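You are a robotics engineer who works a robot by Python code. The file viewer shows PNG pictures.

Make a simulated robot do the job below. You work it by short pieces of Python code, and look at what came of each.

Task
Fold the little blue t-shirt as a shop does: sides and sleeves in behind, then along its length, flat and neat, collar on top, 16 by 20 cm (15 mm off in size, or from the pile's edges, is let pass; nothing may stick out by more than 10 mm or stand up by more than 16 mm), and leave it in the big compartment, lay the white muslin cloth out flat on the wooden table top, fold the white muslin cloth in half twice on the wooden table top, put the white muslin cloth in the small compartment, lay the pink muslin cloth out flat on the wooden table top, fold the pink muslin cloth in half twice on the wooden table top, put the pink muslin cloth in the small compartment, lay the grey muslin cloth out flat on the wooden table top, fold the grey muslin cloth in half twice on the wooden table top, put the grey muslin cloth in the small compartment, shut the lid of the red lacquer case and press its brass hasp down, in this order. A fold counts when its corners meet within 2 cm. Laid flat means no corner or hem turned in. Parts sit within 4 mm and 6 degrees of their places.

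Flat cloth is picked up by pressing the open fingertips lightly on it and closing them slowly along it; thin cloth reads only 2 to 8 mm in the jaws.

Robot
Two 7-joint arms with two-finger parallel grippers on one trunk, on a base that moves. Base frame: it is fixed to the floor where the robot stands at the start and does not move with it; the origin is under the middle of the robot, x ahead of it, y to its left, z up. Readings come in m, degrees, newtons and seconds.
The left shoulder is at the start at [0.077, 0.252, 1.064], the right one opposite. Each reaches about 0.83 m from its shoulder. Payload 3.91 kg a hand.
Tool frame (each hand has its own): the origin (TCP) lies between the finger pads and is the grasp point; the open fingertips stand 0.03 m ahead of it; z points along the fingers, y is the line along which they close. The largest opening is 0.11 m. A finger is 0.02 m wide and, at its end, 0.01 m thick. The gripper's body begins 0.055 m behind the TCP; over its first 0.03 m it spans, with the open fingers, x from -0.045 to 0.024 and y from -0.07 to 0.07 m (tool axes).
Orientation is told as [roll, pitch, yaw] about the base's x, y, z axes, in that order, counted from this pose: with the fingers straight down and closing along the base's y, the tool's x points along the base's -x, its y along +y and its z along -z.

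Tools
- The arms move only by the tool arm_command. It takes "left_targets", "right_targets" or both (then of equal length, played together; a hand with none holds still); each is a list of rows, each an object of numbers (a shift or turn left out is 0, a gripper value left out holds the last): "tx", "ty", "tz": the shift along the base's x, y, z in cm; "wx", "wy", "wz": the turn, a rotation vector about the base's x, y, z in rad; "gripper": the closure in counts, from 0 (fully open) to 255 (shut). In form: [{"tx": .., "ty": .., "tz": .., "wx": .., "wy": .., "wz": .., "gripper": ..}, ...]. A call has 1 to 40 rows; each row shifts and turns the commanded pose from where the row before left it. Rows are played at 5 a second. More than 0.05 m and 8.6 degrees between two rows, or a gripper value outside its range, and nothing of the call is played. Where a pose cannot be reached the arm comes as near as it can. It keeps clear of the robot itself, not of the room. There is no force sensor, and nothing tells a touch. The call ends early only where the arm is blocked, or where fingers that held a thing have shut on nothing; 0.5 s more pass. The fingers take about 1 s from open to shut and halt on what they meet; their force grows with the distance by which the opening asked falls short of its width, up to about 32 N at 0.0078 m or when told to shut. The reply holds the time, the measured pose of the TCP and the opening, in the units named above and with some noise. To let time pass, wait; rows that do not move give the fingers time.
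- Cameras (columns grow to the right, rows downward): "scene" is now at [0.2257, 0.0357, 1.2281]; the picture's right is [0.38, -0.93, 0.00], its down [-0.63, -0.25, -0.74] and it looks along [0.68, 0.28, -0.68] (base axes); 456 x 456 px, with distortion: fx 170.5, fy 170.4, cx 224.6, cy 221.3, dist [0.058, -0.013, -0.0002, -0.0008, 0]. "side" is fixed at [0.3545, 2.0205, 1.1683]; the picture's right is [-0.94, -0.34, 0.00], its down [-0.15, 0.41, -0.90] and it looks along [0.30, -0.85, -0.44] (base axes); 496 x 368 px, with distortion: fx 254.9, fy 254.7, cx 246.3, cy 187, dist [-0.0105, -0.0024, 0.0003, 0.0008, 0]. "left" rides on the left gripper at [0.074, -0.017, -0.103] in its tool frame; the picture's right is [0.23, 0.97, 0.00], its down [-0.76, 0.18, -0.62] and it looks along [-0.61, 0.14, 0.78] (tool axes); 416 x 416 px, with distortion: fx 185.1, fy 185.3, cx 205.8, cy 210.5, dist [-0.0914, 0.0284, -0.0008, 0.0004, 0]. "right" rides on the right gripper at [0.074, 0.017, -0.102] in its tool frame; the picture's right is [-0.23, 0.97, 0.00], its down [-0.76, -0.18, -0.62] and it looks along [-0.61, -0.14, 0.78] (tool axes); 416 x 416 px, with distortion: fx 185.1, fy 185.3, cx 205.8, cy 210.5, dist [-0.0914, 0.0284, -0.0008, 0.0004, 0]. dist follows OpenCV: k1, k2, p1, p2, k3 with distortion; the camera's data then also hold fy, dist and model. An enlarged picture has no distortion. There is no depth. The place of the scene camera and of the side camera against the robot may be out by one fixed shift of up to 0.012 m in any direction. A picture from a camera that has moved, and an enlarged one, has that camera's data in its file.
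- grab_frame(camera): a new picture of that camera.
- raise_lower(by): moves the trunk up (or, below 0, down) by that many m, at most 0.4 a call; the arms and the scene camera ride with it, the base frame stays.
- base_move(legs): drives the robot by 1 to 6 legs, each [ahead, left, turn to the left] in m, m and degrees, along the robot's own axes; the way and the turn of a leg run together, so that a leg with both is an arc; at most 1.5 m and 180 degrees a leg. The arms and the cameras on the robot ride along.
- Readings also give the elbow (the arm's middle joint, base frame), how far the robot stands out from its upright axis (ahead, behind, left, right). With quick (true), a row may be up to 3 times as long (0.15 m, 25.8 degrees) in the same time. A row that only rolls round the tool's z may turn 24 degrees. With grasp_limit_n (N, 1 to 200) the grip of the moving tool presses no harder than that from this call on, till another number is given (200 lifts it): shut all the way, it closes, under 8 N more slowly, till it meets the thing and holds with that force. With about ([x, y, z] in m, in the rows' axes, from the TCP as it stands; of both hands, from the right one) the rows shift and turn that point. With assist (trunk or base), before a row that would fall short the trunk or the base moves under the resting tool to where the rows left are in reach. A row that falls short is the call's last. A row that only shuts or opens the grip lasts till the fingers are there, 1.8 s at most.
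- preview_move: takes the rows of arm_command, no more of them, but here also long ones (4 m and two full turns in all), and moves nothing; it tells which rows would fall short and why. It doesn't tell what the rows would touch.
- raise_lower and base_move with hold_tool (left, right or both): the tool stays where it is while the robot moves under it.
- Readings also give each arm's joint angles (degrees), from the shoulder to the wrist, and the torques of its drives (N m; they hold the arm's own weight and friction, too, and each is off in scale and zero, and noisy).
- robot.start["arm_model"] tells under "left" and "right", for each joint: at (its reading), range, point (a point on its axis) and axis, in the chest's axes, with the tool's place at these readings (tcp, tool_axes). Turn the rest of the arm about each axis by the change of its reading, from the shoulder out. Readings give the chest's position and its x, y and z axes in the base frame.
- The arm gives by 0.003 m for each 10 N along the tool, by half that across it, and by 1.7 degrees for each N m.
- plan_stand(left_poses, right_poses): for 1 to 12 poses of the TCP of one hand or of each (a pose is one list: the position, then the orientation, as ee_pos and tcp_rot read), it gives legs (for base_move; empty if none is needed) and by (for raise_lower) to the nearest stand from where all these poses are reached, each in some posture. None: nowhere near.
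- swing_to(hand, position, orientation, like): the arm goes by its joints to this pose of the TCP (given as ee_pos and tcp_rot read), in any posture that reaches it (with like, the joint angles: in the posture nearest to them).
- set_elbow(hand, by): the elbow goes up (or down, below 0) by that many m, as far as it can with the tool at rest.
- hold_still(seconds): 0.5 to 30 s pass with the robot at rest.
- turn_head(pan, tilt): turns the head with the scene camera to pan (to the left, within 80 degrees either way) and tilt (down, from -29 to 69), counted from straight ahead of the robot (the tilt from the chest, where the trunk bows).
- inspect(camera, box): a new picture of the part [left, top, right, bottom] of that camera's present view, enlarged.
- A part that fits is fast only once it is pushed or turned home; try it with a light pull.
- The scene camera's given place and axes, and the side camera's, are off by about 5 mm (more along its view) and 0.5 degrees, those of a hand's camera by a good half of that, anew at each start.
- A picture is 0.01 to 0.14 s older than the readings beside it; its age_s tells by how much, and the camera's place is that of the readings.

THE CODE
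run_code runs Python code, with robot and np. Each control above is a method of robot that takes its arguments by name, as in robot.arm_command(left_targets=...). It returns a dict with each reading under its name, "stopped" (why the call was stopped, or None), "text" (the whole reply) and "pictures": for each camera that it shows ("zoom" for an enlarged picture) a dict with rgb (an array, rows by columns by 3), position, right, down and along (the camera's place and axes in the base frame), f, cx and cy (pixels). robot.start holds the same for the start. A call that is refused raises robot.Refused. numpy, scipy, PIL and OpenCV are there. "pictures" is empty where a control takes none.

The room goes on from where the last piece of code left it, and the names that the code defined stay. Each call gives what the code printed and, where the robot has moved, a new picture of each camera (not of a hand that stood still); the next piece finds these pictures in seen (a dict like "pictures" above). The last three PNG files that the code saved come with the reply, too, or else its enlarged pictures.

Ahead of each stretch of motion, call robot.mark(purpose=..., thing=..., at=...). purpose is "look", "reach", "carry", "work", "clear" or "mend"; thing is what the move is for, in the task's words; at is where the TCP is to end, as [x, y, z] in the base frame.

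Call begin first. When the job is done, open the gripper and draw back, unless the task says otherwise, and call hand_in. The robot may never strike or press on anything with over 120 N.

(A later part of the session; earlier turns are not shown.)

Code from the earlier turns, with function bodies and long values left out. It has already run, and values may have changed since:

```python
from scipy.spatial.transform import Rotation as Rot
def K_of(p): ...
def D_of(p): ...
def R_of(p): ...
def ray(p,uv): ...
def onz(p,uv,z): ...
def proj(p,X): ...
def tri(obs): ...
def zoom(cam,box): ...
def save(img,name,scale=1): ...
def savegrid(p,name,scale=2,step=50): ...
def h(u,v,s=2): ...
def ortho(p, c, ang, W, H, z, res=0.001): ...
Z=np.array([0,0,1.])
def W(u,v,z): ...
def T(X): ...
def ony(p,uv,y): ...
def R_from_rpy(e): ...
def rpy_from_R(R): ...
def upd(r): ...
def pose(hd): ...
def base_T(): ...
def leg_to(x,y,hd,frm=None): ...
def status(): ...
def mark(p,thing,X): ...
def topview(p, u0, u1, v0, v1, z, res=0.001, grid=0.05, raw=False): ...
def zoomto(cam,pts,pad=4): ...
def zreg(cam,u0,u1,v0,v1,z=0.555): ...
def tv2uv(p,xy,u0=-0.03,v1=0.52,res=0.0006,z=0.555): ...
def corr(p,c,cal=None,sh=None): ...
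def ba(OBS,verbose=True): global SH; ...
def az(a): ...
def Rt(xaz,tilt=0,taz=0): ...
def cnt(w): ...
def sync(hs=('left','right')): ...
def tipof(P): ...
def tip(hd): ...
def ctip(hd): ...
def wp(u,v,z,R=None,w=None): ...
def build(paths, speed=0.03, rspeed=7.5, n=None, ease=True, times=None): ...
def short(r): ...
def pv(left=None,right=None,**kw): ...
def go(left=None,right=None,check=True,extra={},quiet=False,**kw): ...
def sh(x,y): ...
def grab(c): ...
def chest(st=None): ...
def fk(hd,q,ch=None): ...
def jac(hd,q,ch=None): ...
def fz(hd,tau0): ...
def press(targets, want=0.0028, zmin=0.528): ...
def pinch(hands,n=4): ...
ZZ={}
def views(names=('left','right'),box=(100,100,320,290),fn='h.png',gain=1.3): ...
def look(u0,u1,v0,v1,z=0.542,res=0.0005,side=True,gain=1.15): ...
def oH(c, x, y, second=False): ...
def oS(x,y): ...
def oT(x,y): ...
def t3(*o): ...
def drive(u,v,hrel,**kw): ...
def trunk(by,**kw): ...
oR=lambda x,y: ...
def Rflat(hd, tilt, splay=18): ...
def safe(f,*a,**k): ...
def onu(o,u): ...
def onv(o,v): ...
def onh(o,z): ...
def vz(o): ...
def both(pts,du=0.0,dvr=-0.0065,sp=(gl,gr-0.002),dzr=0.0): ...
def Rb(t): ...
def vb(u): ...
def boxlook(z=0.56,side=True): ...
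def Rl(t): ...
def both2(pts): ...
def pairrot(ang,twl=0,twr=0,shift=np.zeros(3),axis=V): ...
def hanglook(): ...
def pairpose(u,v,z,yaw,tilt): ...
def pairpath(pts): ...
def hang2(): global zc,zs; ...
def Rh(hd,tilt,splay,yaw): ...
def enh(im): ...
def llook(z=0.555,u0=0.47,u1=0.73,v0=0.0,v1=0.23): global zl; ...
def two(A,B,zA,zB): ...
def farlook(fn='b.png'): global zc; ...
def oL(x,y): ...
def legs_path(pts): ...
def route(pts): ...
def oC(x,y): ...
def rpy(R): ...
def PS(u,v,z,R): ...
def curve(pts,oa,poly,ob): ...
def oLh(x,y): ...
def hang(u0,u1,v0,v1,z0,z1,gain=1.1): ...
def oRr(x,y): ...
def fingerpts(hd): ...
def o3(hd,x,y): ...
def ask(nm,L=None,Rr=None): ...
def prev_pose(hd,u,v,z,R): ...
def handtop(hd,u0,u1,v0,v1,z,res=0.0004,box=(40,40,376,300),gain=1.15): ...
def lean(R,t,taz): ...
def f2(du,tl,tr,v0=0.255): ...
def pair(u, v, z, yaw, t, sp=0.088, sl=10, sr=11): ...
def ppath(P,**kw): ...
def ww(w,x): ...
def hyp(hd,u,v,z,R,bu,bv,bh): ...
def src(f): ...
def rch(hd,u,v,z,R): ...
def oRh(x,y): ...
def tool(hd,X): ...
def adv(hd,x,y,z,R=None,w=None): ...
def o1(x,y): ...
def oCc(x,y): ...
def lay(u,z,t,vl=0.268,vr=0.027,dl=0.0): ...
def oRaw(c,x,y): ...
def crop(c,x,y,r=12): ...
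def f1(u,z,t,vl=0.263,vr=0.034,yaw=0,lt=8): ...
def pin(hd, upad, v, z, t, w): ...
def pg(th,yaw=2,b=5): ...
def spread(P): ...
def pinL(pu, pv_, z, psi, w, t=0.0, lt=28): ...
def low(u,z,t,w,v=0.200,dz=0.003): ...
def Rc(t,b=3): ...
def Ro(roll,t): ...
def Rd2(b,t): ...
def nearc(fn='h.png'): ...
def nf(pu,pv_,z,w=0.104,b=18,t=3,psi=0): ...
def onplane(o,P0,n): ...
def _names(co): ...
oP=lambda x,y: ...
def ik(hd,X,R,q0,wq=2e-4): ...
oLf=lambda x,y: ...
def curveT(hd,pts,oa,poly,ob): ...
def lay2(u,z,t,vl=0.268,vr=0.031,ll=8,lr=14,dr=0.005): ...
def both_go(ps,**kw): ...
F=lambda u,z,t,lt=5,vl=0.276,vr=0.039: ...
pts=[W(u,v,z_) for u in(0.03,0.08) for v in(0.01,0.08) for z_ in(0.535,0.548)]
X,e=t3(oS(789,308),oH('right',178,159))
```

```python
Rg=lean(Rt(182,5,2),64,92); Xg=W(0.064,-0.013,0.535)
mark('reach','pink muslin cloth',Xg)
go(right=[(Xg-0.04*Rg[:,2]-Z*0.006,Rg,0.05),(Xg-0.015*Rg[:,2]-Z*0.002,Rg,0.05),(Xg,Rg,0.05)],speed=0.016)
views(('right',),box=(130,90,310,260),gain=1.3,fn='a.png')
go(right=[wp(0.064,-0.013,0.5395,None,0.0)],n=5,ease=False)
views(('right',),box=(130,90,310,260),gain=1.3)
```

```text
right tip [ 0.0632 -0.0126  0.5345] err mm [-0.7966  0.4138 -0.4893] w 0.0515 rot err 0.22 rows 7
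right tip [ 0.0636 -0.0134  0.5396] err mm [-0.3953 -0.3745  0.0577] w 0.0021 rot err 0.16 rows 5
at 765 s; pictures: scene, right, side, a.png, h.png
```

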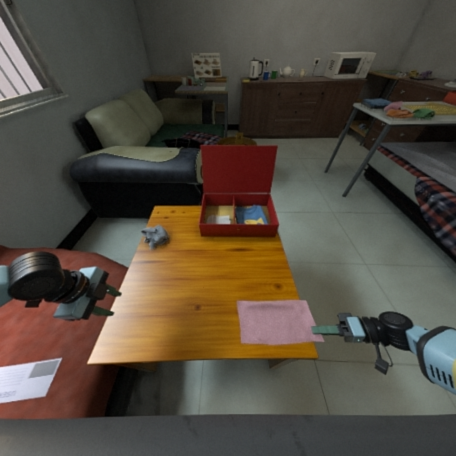

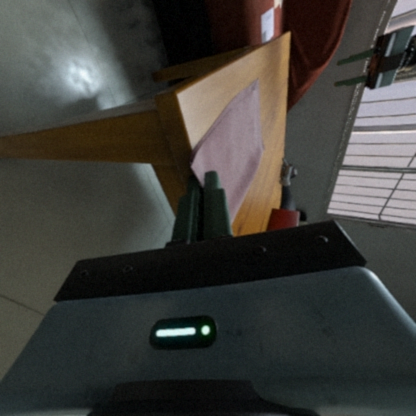

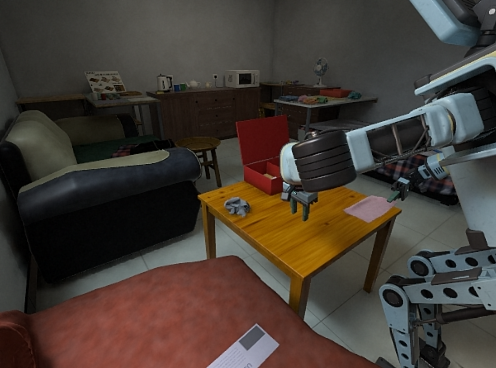

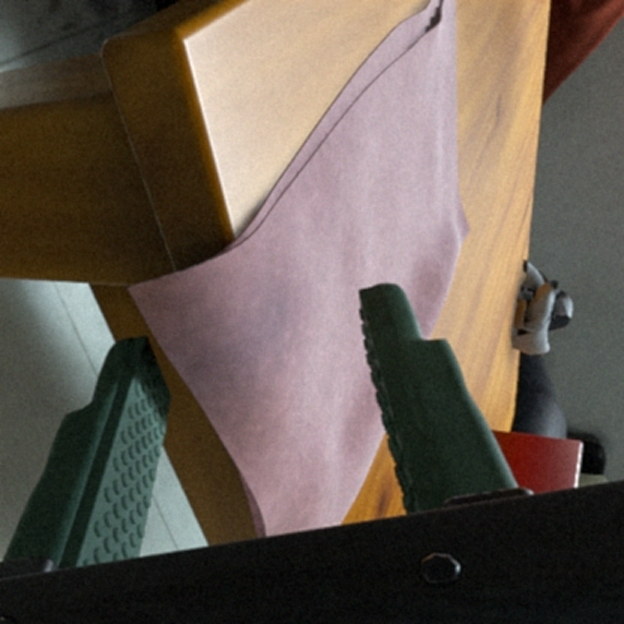

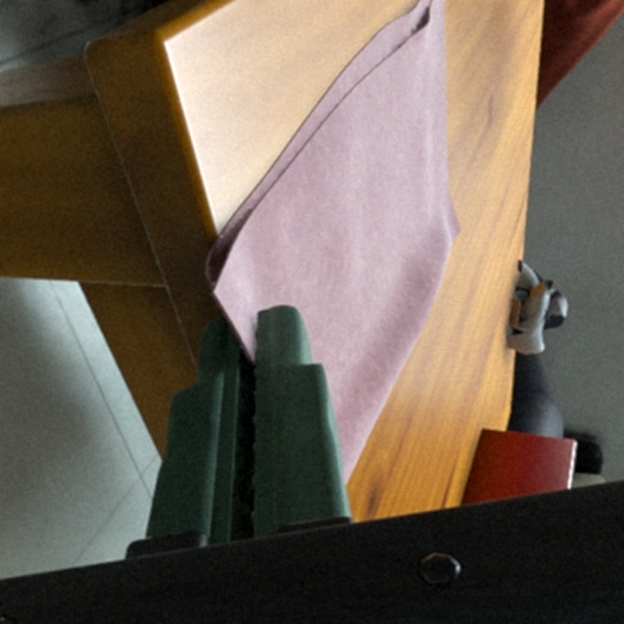

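```python
mark('work','pink muslin cloth',W(0.062,0.198,0.554))
go(right=[wp(0.064,0.012,0.583,pg(48)),wp(0.063,0.06,0.616,pg(18)),wp(0.061,0.115,0.618,pg(-14)),wp(0.06,0.157,0.596,pg(-38)),wp(0.059,0.182,0.57,pg(-52))],speed=0.02,rspeed=7)
look(-0.02,0.22,0.04,0.28)
views(('right',),box=(130,70,310,250),gain=1.3)
```

```text
right tip [0.0585 0.1828 0.5695] err mm [-0.5448  0.819  -0.4567] w 0.0021 rot err 0.25 rows 19
at 769 s; pictures: scene, right, side, b.png, a.png, h.png
```

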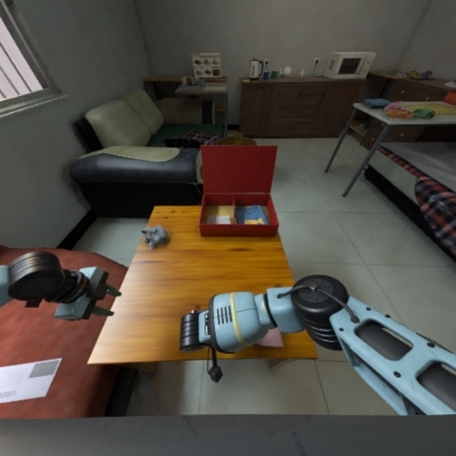

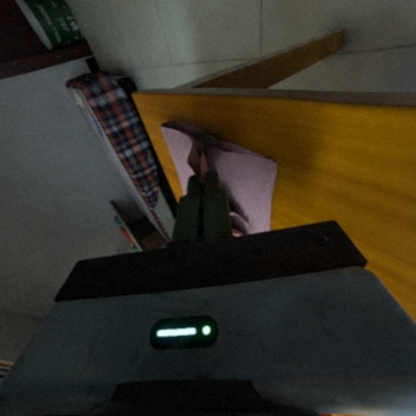

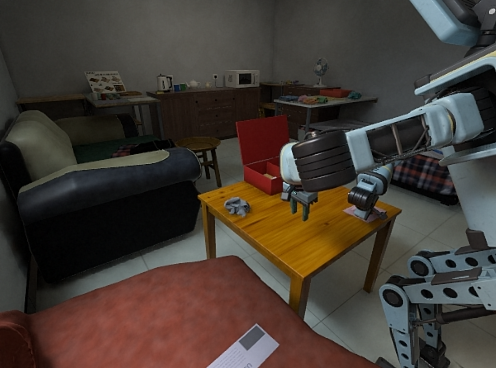

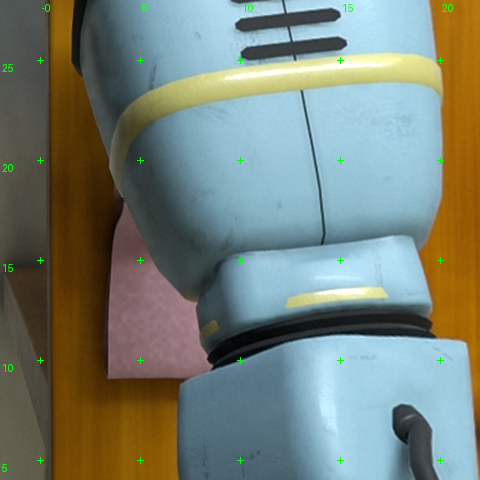

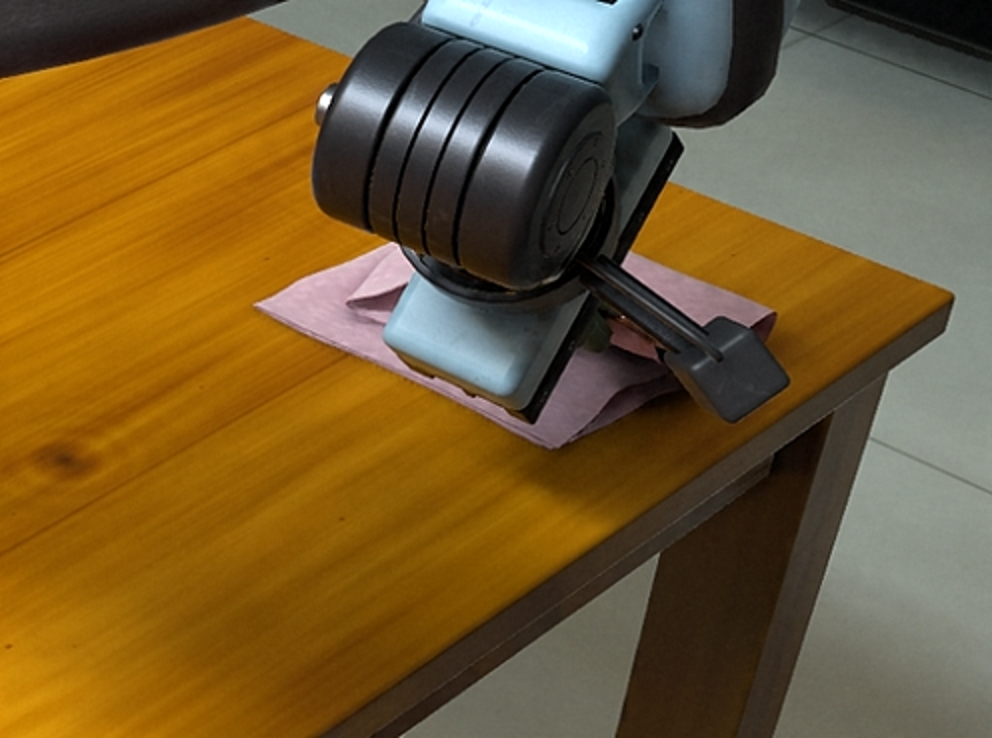

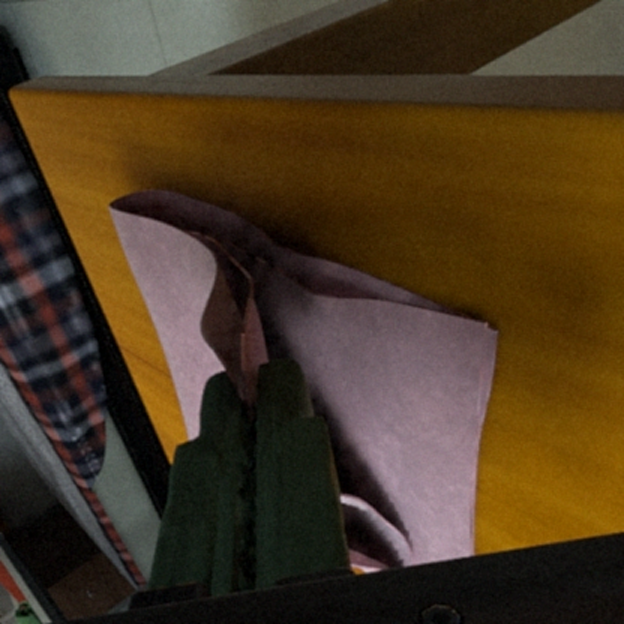

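```python
pts=[W(u,v,z_) for u in(0.11,0.18) for v in(0.13,0.24) for z_ in(0.535,0.575)]
ZZ['side']=corr(zoomto('side',pts),'side'); save(np.clip(ZZ['side']['rgb']*1.5,0,255),'a.png',2)
ZZ['right']=corr(zoom('right',(215,195,275,255)),'right'); save(np.clip(ZZ['right']['rgb']*2.0,0,255),'b.png',2); ZRb=ZZ['right']
ZZ['right']=corr(zoom('right',(170,115,290,195)),'right'); save(np.clip(ZZ['right']['rgb']*2.4,0,255),'h.png',2)
```

```text
at 769 s; pictures: a.png, b.png, h.png
```

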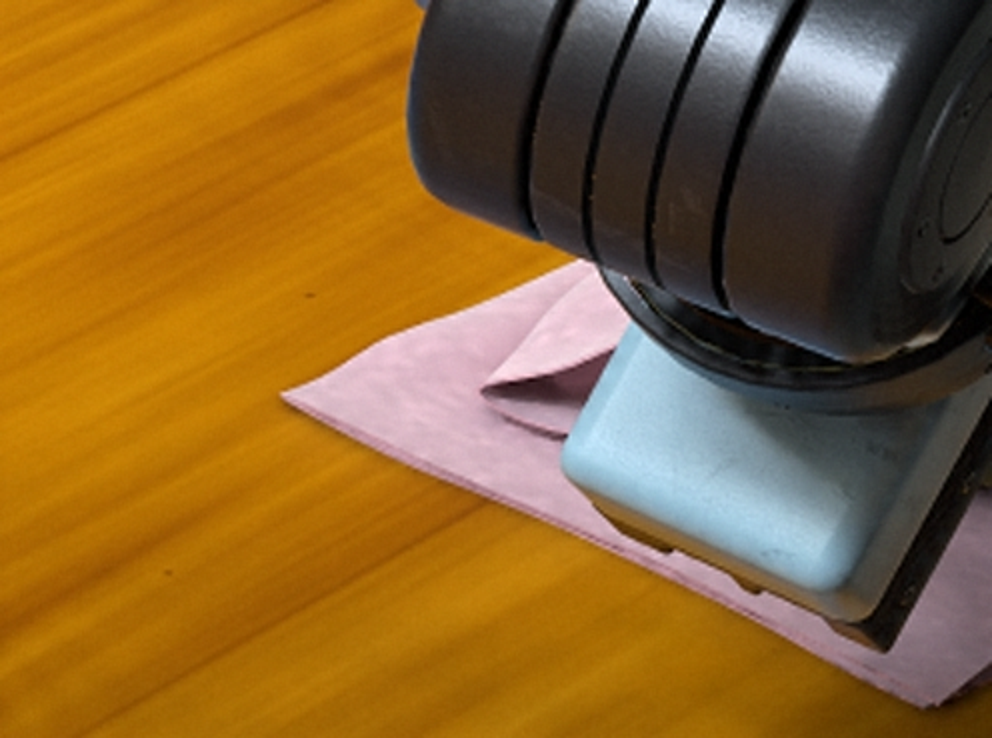

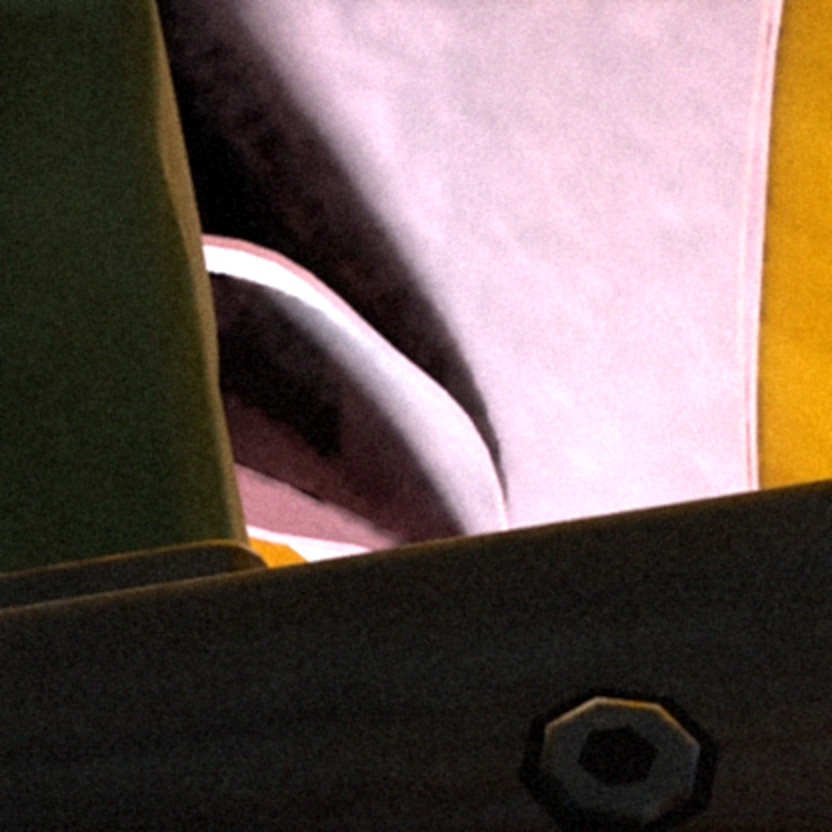

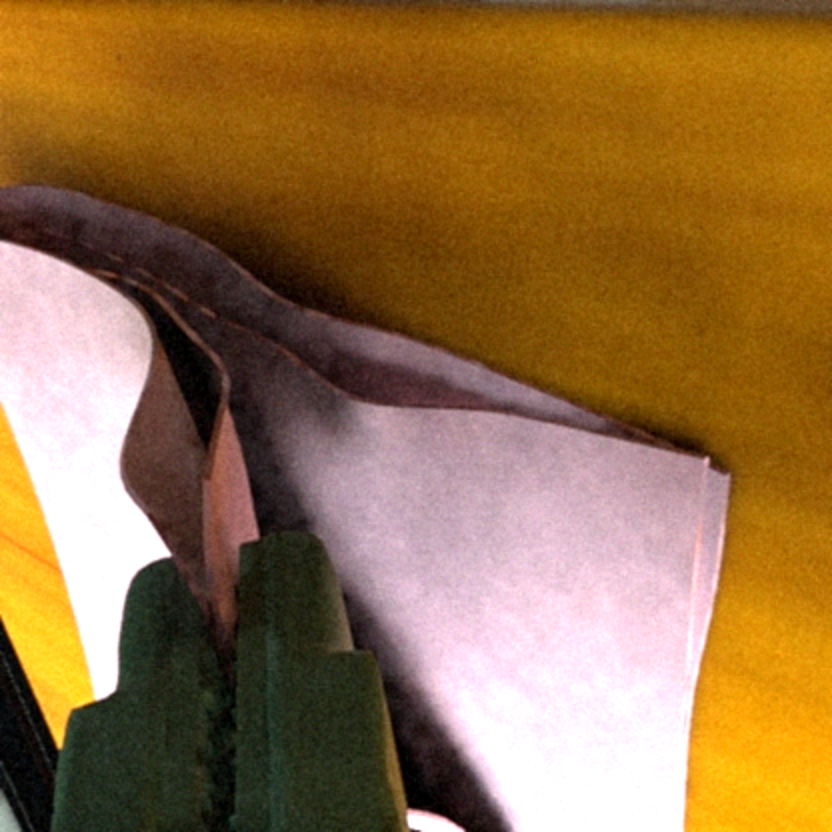

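```python
for q in((482,390),(500,415),(560,436),(615,350),(590,275)):
    print(q,[onh(oS(*q),zz).round(3) for zz in(0.541,0.55,0.56)])
print('left far corner',onh(oS(281,395),0.541).round(4),'left near',onh(oS(925,708),0.538).round(4))
oB=lambda x,y:(ZRb,h(x,y,2))
for q in((205,240),(300,268),(400,350),(470,430),(508,525)): print(q,[onh(oB(*q),zz).round(3) for zz in(0.541,0.55)])
print('lower corners (hand)',onh(oRh(707,458),0.538).round(4),onh(oRh(730,475),0.536).round(4))
pp,RR_=pose('right')
for q in((208,478),(205,545)):
    X=onplane(oRh(*q),pp,RR_[:,1]); print('held corner',X.round(4),tool('right',X))
```

```text
(482, 390) [array([0.145, 0.201, 0.541]), array([0.138, 0.215, 0.55 ]), array([0.129, 0.232, 0.56 ])]
(500, 415) [array([0.138, 0.206, 0.541]), array([0.131, 0.22 , 0.55 ]), array([0.123, 0.237, 0.56 ])]
(560, 436) [array([0.128, 0.204, 0.541]), array([0.12 , 0.218, 0.55 ]), array([0.112, 0.235, 0.56 ])]
(615, 350) [array([0.139, 0.168, 0.541]), array([0.131, 0.183, 0.55 ]), array([0.123, 0.2  , 0.56 ])]
(590, 275) [array([0.157, 0.147, 0.541]), array([0.149, 0.162, 0.55 ]), array([0.141, 0.179, 0.56 ])]
left far corner [0.1667 0.2316 0.541 ] left near [0.0426 0.2292 0.538 ]
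(205, 240) [array([0.127, 0.174, 0.541]), array([0.112, 0.185, 0.55 ])]
(300, 268) [array([0.123, 0.186, 0.541]), array([0.108, 0.196, 0.55 ])]
(400, 350) [array([0.125, 0.196, 0.541]), array([0.11 , 0.206, 0.55 ])]
(470, 430) [array([0.129, 0.203, 0.541]), array([0.114, 0.212, 0.55 ])]
(508, 525) [array([0.139, 0.207, 0.541]), array([0.122, 0.215, 0.55 ])]
lower corners (hand) [0.0419 0.2269 0.538 ] [0.0444 0.2283 0.536 ]
held corner [0.0476 0.1747 0.5635] [ 0.012  -0.      0.0088]
held corner [0.0458 0.1883 0.5741] [ 0.0117  0.     -0.0085]
at 769 s; pictures: none, as the robot has not moved
```

```python
def tw(th,rho,yaw=2,b=5):
    R_=pg(th,yaw,b); Q=R_@Rot.from_rotvec([0,0,np.radians(rho)]).as_matrix()
    if (-Q[:,0])[2]<(-R_[:,0])[2]: Q=R_@Rot.from_rotvec([0,0,-np.radians(rho)]).as_matrix()
    return Q
mark('mend','pink muslin cloth',W(0.082,0.172,0.604))
go(right=[wp(0.066,0.175,0.596,tw(-46,18)),wp(0.082,0.172,0.604,tw(-44,26))],speed=0.015)
pts=[W(u,v,z_) for u in(0.04,0.19) for v in(0.10,0.24) for z_ in(0.535,0.61)]
ZZ['side']=corr(zoomto('side',pts),'side'); save(np.clip(ZZ['side']['rgb']*1.5,0,255),'a.png',2)
views(('right',),box=(130,70,330,270),gain=1.6)
```

```text
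right tip [0.0809 0.1722 0.6042] err mm [-1.0826  0.1556  0.174 ] w 0.0021 rot err 0.2 rows 6
at 771 s; pictures: scene, right, side, a.png, h.png
```

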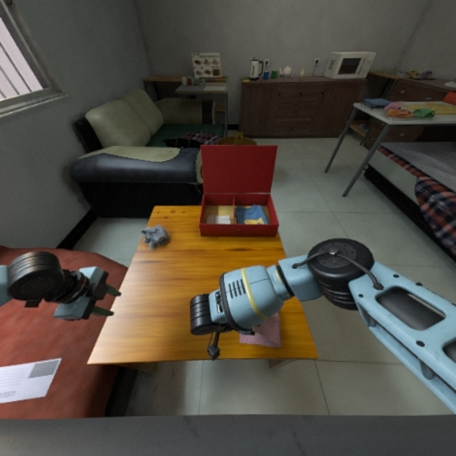

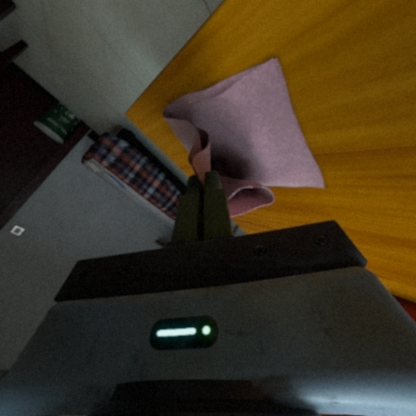

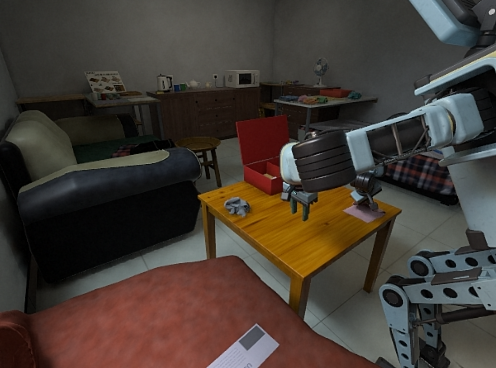

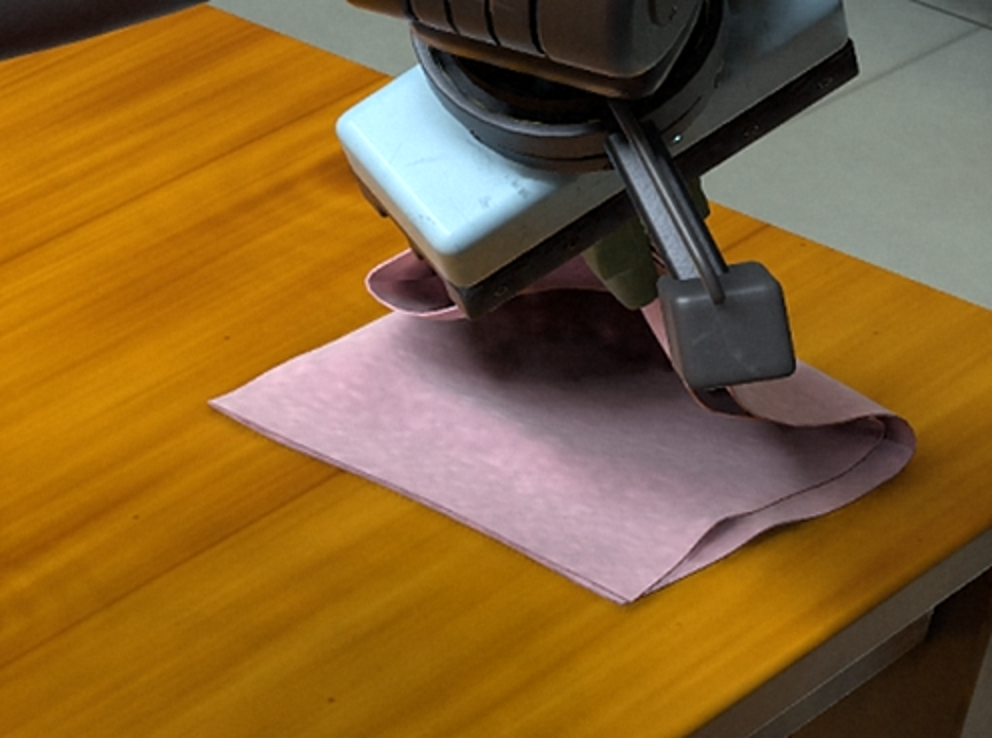

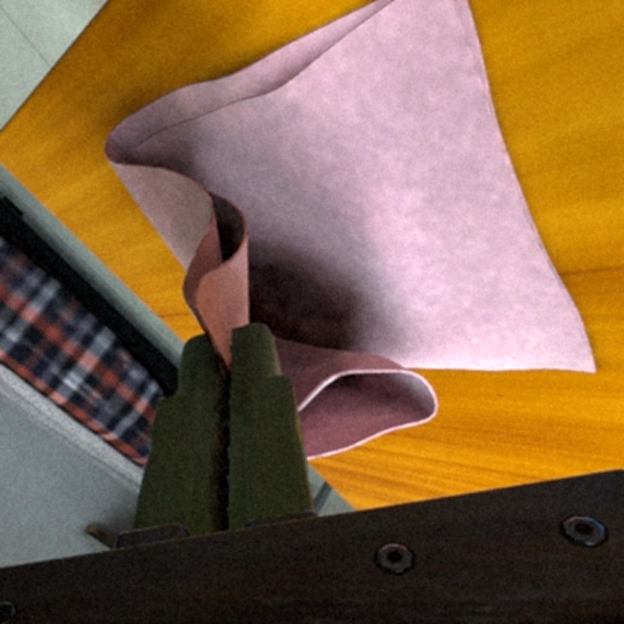

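```python
print('apex',t3(oS(366,283),oH('right',437,402)))
curve([(375,297),(400,311),(440,316),(462,314)],oS,[(437,402),(425,380),(400,370),(365,371),(335,377),(300,410)],lambda x,y:oH('right',x,y))
curve([(375,270),(405,252)],oS,[(437,402),(430,420),(390,432),(350,447),(308,458)],lambda x,y:oH('right',x,y))
print(tip('right'))
```

```text
apex (array([0.1473, 0.1945, 0.5736]), array([2., 2.]))
(375, 297) [377. 371.] [0.1715 0.1413 0.5418] [0.1 0.1]
(400, 311) [428. 386.] [0.134  0.1988 0.5744] [0. 0.]
(440, 316) [426. 382.] [0.1167 0.2106 0.5849] [0. 0.]
(462, 314) [428. 386.] [0.1062 0.2201 0.5937] [0. 0.]
(375, 270) [423. 422.] [0.1459 0.1943 0.5807] [0. 0.]
(405, 252) [397. 430.] [0.1401 0.1911 0.5881] [0. 0.]
[0.0809 0.1722 0.6042]
at 771 s; pictures: none, as the robot has not moved
```

```python
mark('work','pink muslin cloth',W(0.068,0.199,0.556))
go(right=[wp(0.074,0.186,0.582,tw(-50,10)),wp(0.068,0.197,0.560,pg(-54))],speed=0.012)
pts=[W(u,v,z_) for u in(0.02,0.19) for v in(0.10,0.25) for z_ in(0.535,0.59)]
ZZ['side']=corr(zoomto('side',pts),'side'); save(np.clip(ZZ['side']['rgb']*1.5,0,255),'a.png',2)
ZZ['right']=corr(zoom('right',(165,110,285,230)),'right'); save(np.clip(ZZ['right']['rgb']*2.2,0,255),'h.png',2)
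```

```text
right tip [0.067  0.1971 0.5597] err mm [-1.0373  0.1081 -0.3061] w 0.0021 rot err 0.32 rows 6
at 773 s; pictures: scene, right, side, a.png, h.png
```

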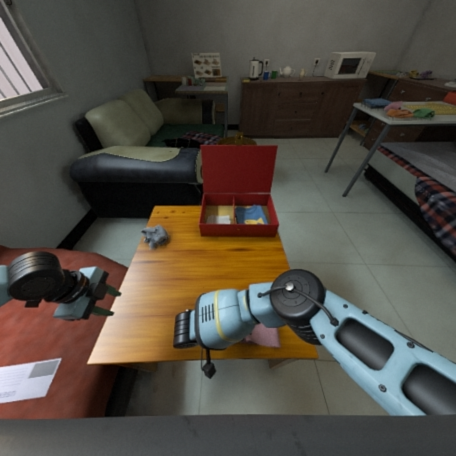

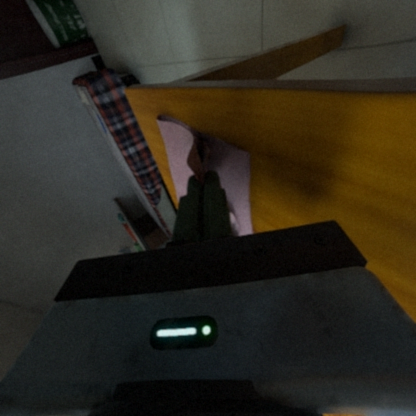

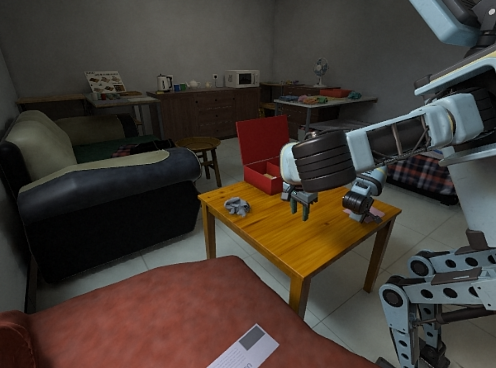

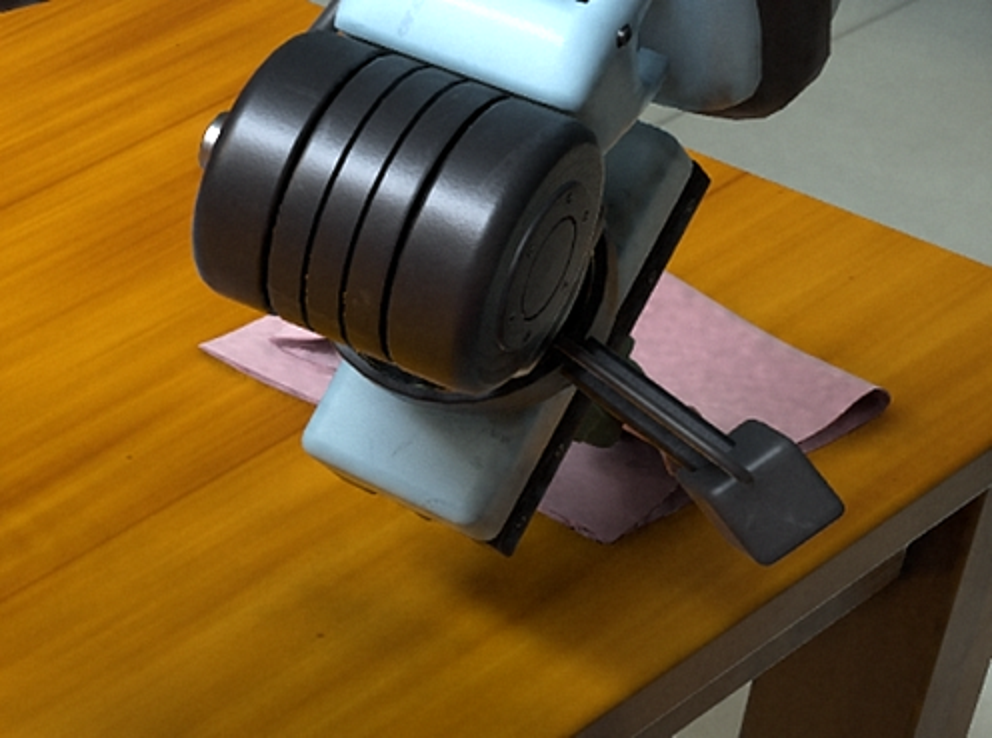

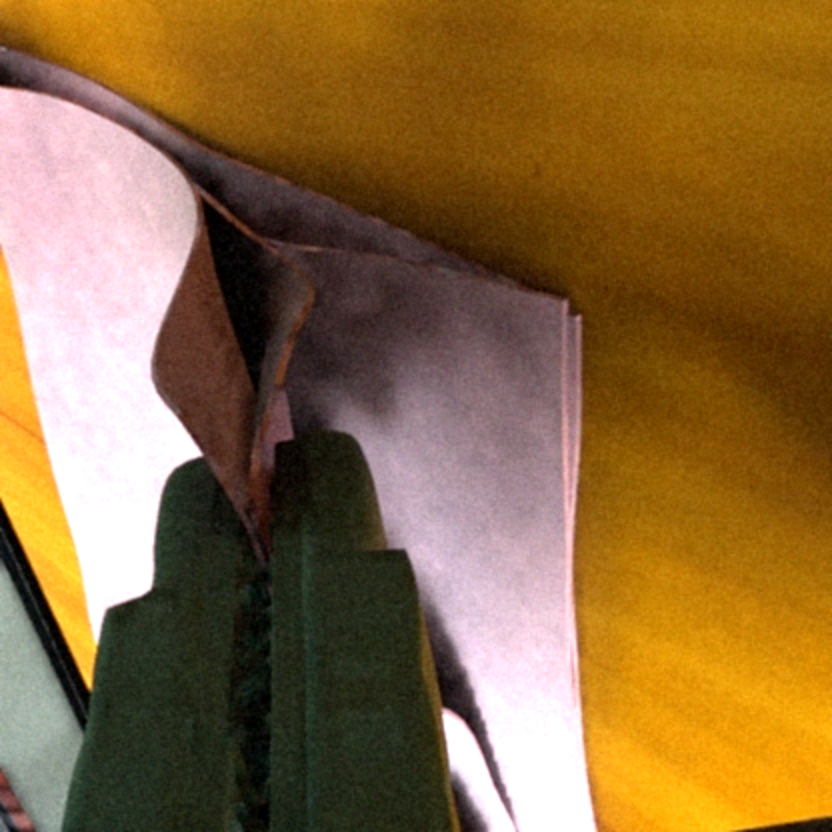

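```python
print('lower corners',onh(oRh(566,298),0.538).round(4),onh(oRh(581,315),0.536).round(4))
pp,RR_=pose('right'); tp=pp+0.03*RR_[:,2]
for xx in(0.02,0.025,0.03):
    for q in((160,390),(283,388)):
        X=onplane(oRh(*q),tp+xx*RR_[:,0],RR_[:,0]); print(xx,q,X.round(4),tool('right',X))
print('far corners',onh(oS(198,346),0.541).round(4),onh(oS(270,339),0.548).round(4))
```

```text
lower corners [0.0418 0.2285 0.538 ] [0.0447 0.2284 0.536 ]
0.02 (160, 390) [0.0462 0.1982 0.569 ] [ 0.02   -0.0065 -0.0087]
0.02 (283, 388) [0.0452 0.2114 0.5616] [ 0.02    0.0072 -0.0151]
0.025 (160, 390) [0.0398 0.2087 0.5737] [ 0.025  -0.0041 -0.0206]
0.025 (283, 388) [0.039  0.2206 0.567 ] [ 0.025   0.0083 -0.0263]
0.03 (160, 390) [0.0334 0.2191 0.5784] [ 0.03   -0.0016 -0.0325]
0.03 (283, 388) [0.0327 0.2297 0.5724] [ 0.03    0.0095 -0.0376]
far corners [0.1671 0.2323 0.541 ] [0.1506 0.2233 0.548 ]
at 773 s; pictures: none, as the robot has not moved
```

```python
go(right=[wp(0.0715,0.1995,0.555,pg(-54))],n=2)
mark('clear','pink muslin cloth',W(0.10,0.02,0.68))
go(right=[(None,None,0.016)],n=2,ease=False)
go(right=[adv('right',0,0,-0.036)],speed=0.012)
go(right=[wp(0.075,0.235,0.615,pg(-40)),wp(0.10,0.13,0.675,lean(Rt(215,3,30),-8,92)),wp(0.13,0.0,0.67,Rt(255,3,75),0.03)],speed=0.035,rspeed=8.3)
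look(-0.02,0.22,0.04,0.28,res=0.0003)
pts=[W(u,v,z_) for u in(0.025,0.085) for v in(0.185,0.245) for z_ in(0.535,0.55)]
ZZ['side']=corr(zoomto('side',pts),'side'); save(np.clip(ZZ['side']['rgb']*1.5,0,255),'h.png',2)
```

```text
right tip [0.0712 0.1991 0.5549] err mm [-0.2581 -0.3577 -0.1061] w 0.0021 rot err 0.32 rows 2
right tip [0.0711 0.1993 0.555 ] err mm [-0.4273 -0.1957 -0.0094] w 0.0156 rot err 0.19 rows 2
right tip [0.0668 0.2283 0.5758] err mm [-0.5631 -0.0829 -0.2891] w 0.0156 rot err 0.27 rows 5
right tip [ 0.1297 -0.0005  0.6699] err mm [-0.2547 -0.4887 -0.1472] w 0.0296 rot err 0.41 rows 14
at 779 s; pictures: scene, right, side, b.png, a.png, h.png
```

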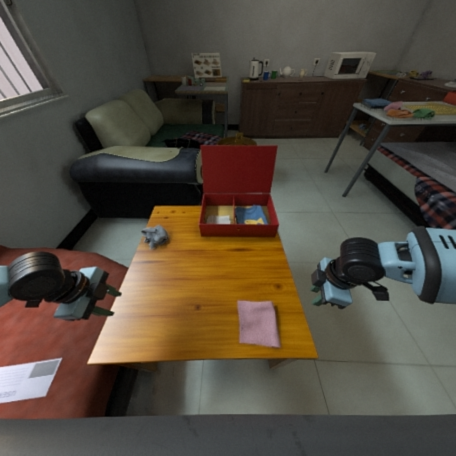

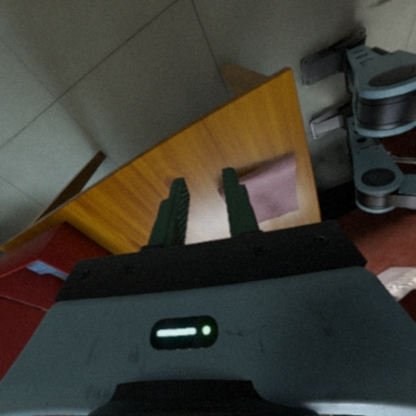

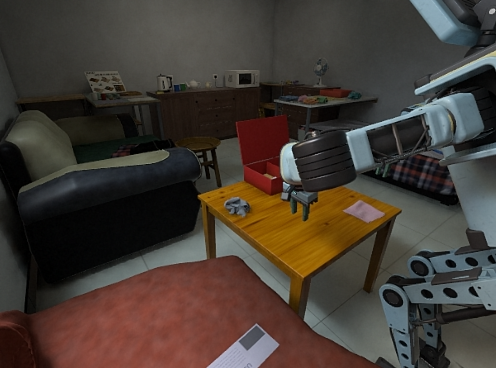

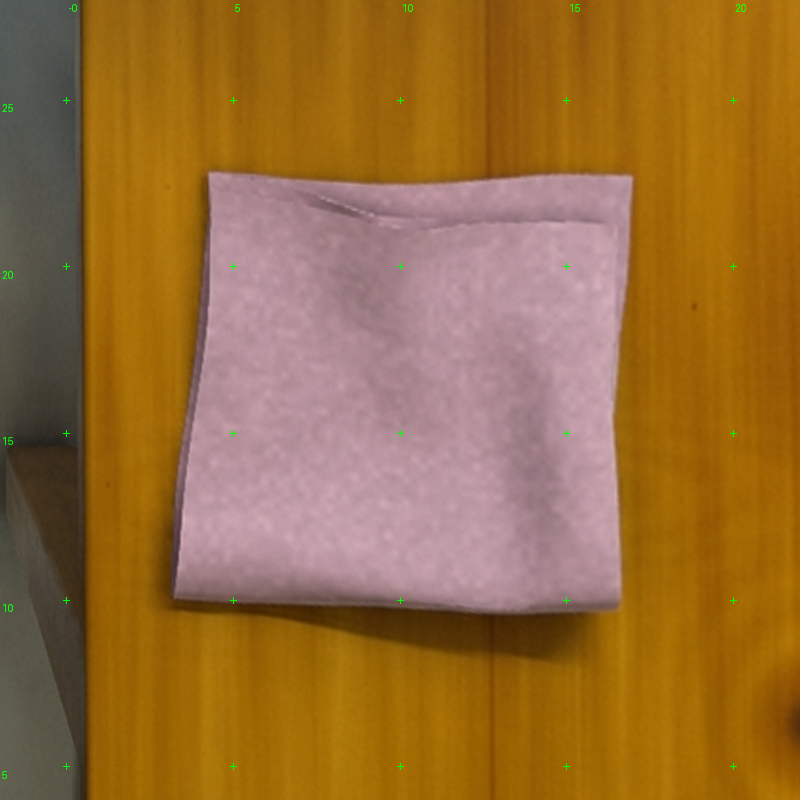

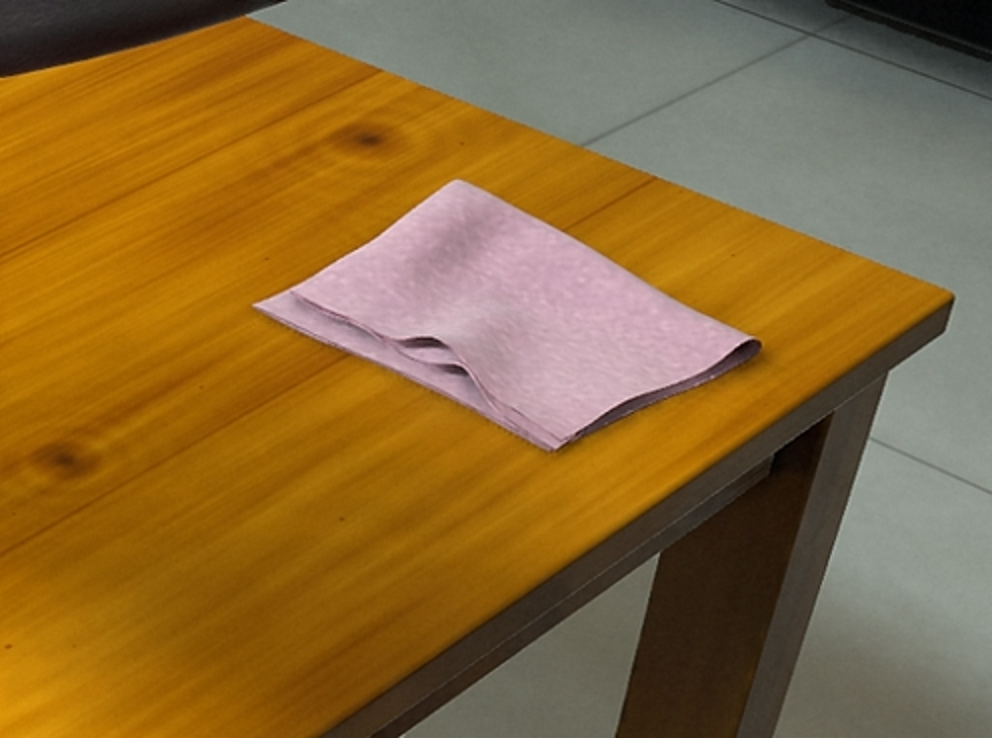

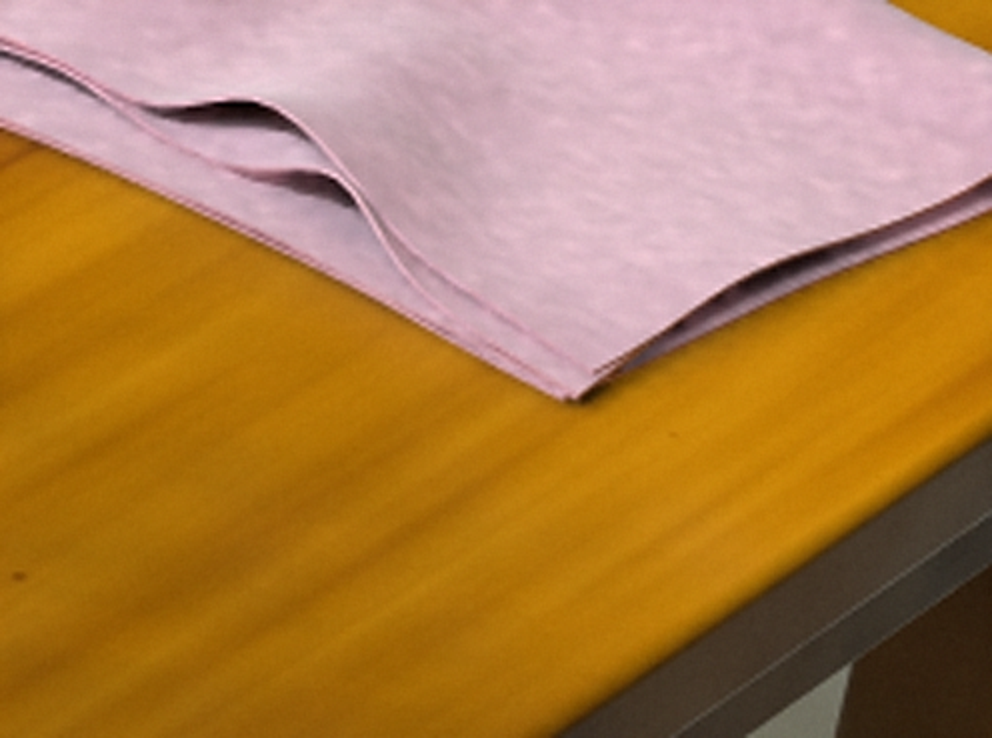

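```python
mark('reach','pink muslin cloth',W(0.0,0.19,0.537))
go(left=[wp(0.12,0.36,0.66,Rt(90,6,270),0.04),wp(0.116,0.21,0.60,Rt(90,2,270)),wp(0.115,0.185,0.556)],speed=0.04)
go(left=[wp(0.115,0.185,0.5415)],n=3)
go(left=[wp(0.050,0.185,0.5417)],speed=0.012)
go(left=[wp(0.048,0.185,0.562),wp(0.0,0.188,0.60,lean(Rt(90,3,270),28,0),0.05),low(-0.066,0.545,62,0.052,0.19)],speed=0.025,rspeed=8.3)
look(-0.06,0.14,0.06,0.26,res=0.0003)
views(('left',),box=(100,80,300,280),gain=1.3)
```

```text
left tip [0.1149 0.1855 0.5558] err mm [-0.0516  0.508  -0.1833] w 0.0408 rot err 0.24 rows 13
left tip [0.114 0.185 0.542] err mm [-0.9996 -0.0003  0.5183] w 0.0395 rot err 0.14 rows 3
left tip [0.0501 0.1851 0.542 ] err mm [0.1395 0.0508 0.3187] w 0.0398 rot err 0.31 rows 7
left tip [-0.0537  0.1897  0.5707] err mm [-0.9485 -0.325  -0.2353] w 0.0528 rot err 0.32 rows 10
at 787 s; pictures: scene, left, side, b.png, a.png, h.png
```

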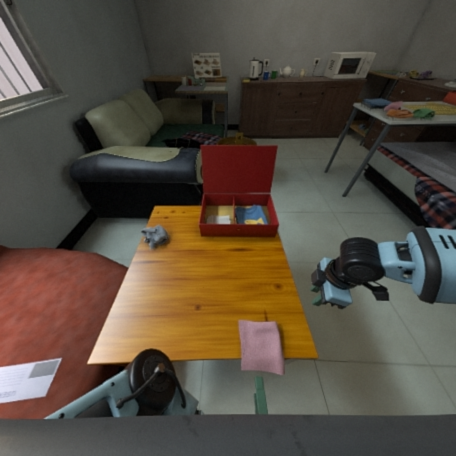

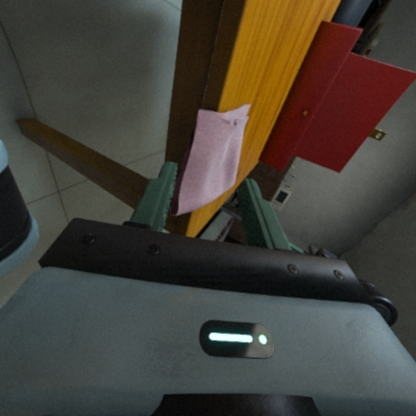

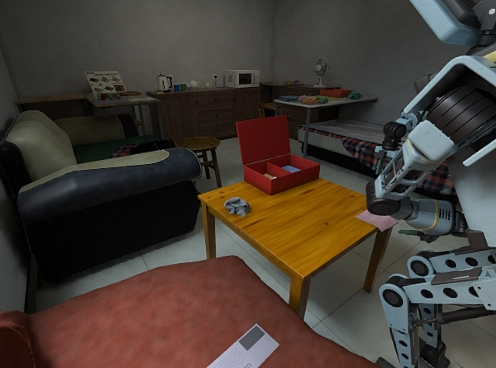

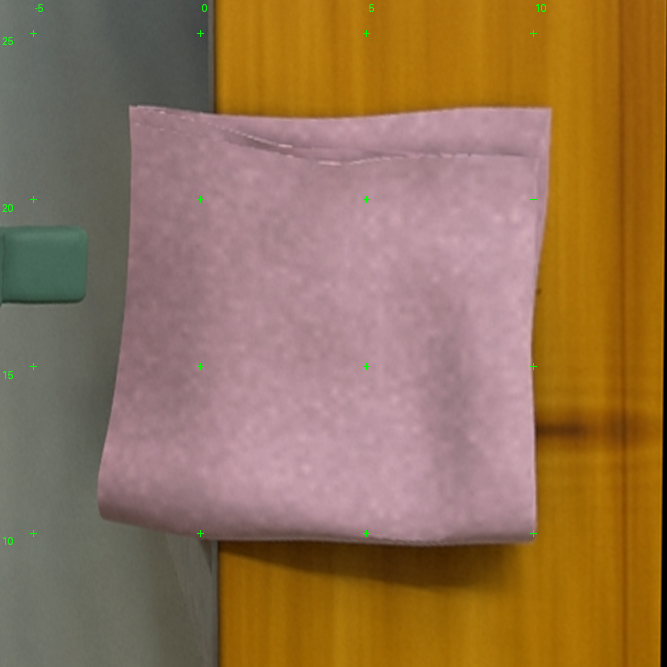

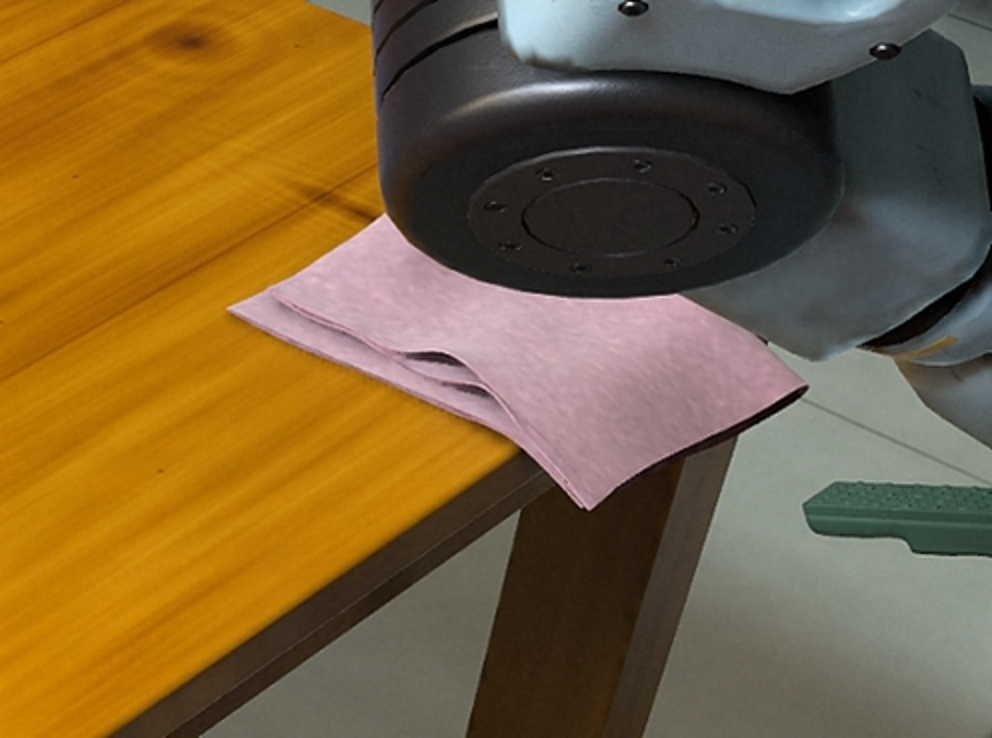

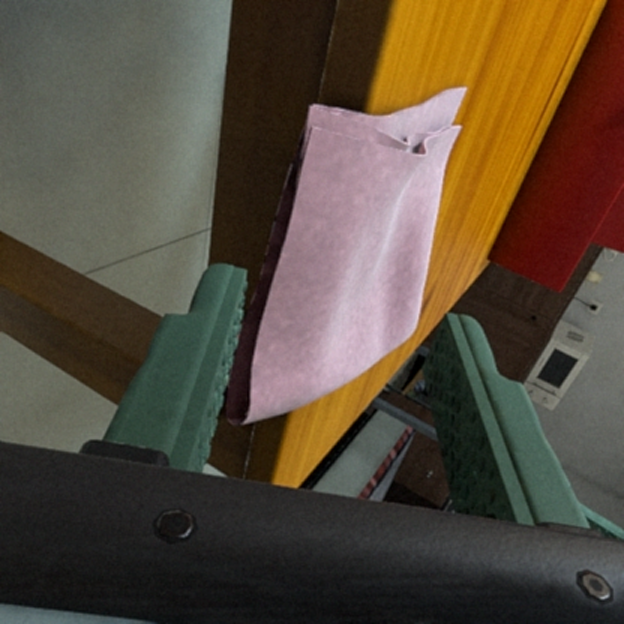

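```python
print('corner',t3(oS(590,511),oH('left',311,104)),t3(oT(129,106),oH('left',311,104)))
for q in((305,135),(285,190),(270,245),(250,310),(232,385)):
    print(q,[onu(oH('left',*q),uu).round(4) for uu in(-0.018,-0.023)])
print('table top edge',onh(oH('left',370,110),0.535).round(4),onh(oH('left',290,412),0.535).round(4), onh(oH('left',370,110),0.539).round(4))
```

```text
corner (array([-0.0236,  0.2323,  0.531 ]), array([0.1, 0.1])) (array([-0.0199,  0.2293,  0.5291]), array([2., 2.]))
(305, 135) [array([-0.018 ,  0.2222,  0.5282]), array([-0.023 ,  0.2237,  0.5308])]
(285, 190) [array([-0.018 ,  0.204 ,  0.5248]), array([-0.023 ,  0.2061,  0.5275])]
(270, 245) [array([-0.018 ,  0.1836,  0.5228]), array([-0.023 ,  0.1864,  0.5256])]
(250, 310) [array([-0.018 ,  0.1547,  0.519 ]), array([-0.023 ,  0.1583,  0.5219])]
(232, 385) [array([-0.018 ,  0.1145,  0.5161]), array([-0.023 ,  0.1194,  0.5191])]
table top edge [0.0107 0.2289 0.535 ] [0.0077 0.0929 0.535 ] [0.0009 0.2311 0.539 ]
at 787 s; pictures: none, as the robot has not moved
```

```python
lw=lambda u,z,t,w: low(u,z,t,w,0.192)
go(left=[lw(-0.042,0.519,68,0.05),lw(-0.010,0.511,71,0.046),lw(-0.007,0.523,73,0.034),lw(-0.003,0.531,74,0.022)],speed=0.011,times=[3,3,2,2])
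views(('left',),box=(130,90,290,250),gain=1.3)
look(-0.06,0.14,0.06,0.26,res=0.0003)
```

```text
left tip [0.0005 0.1924 0.5441] err mm [-0.5613  0.3572 -0.4428] w 0.0218 rot err 0.29 rows 12
at 790 s; pictures: scene, left, side, h.png, b.png, a.png
```

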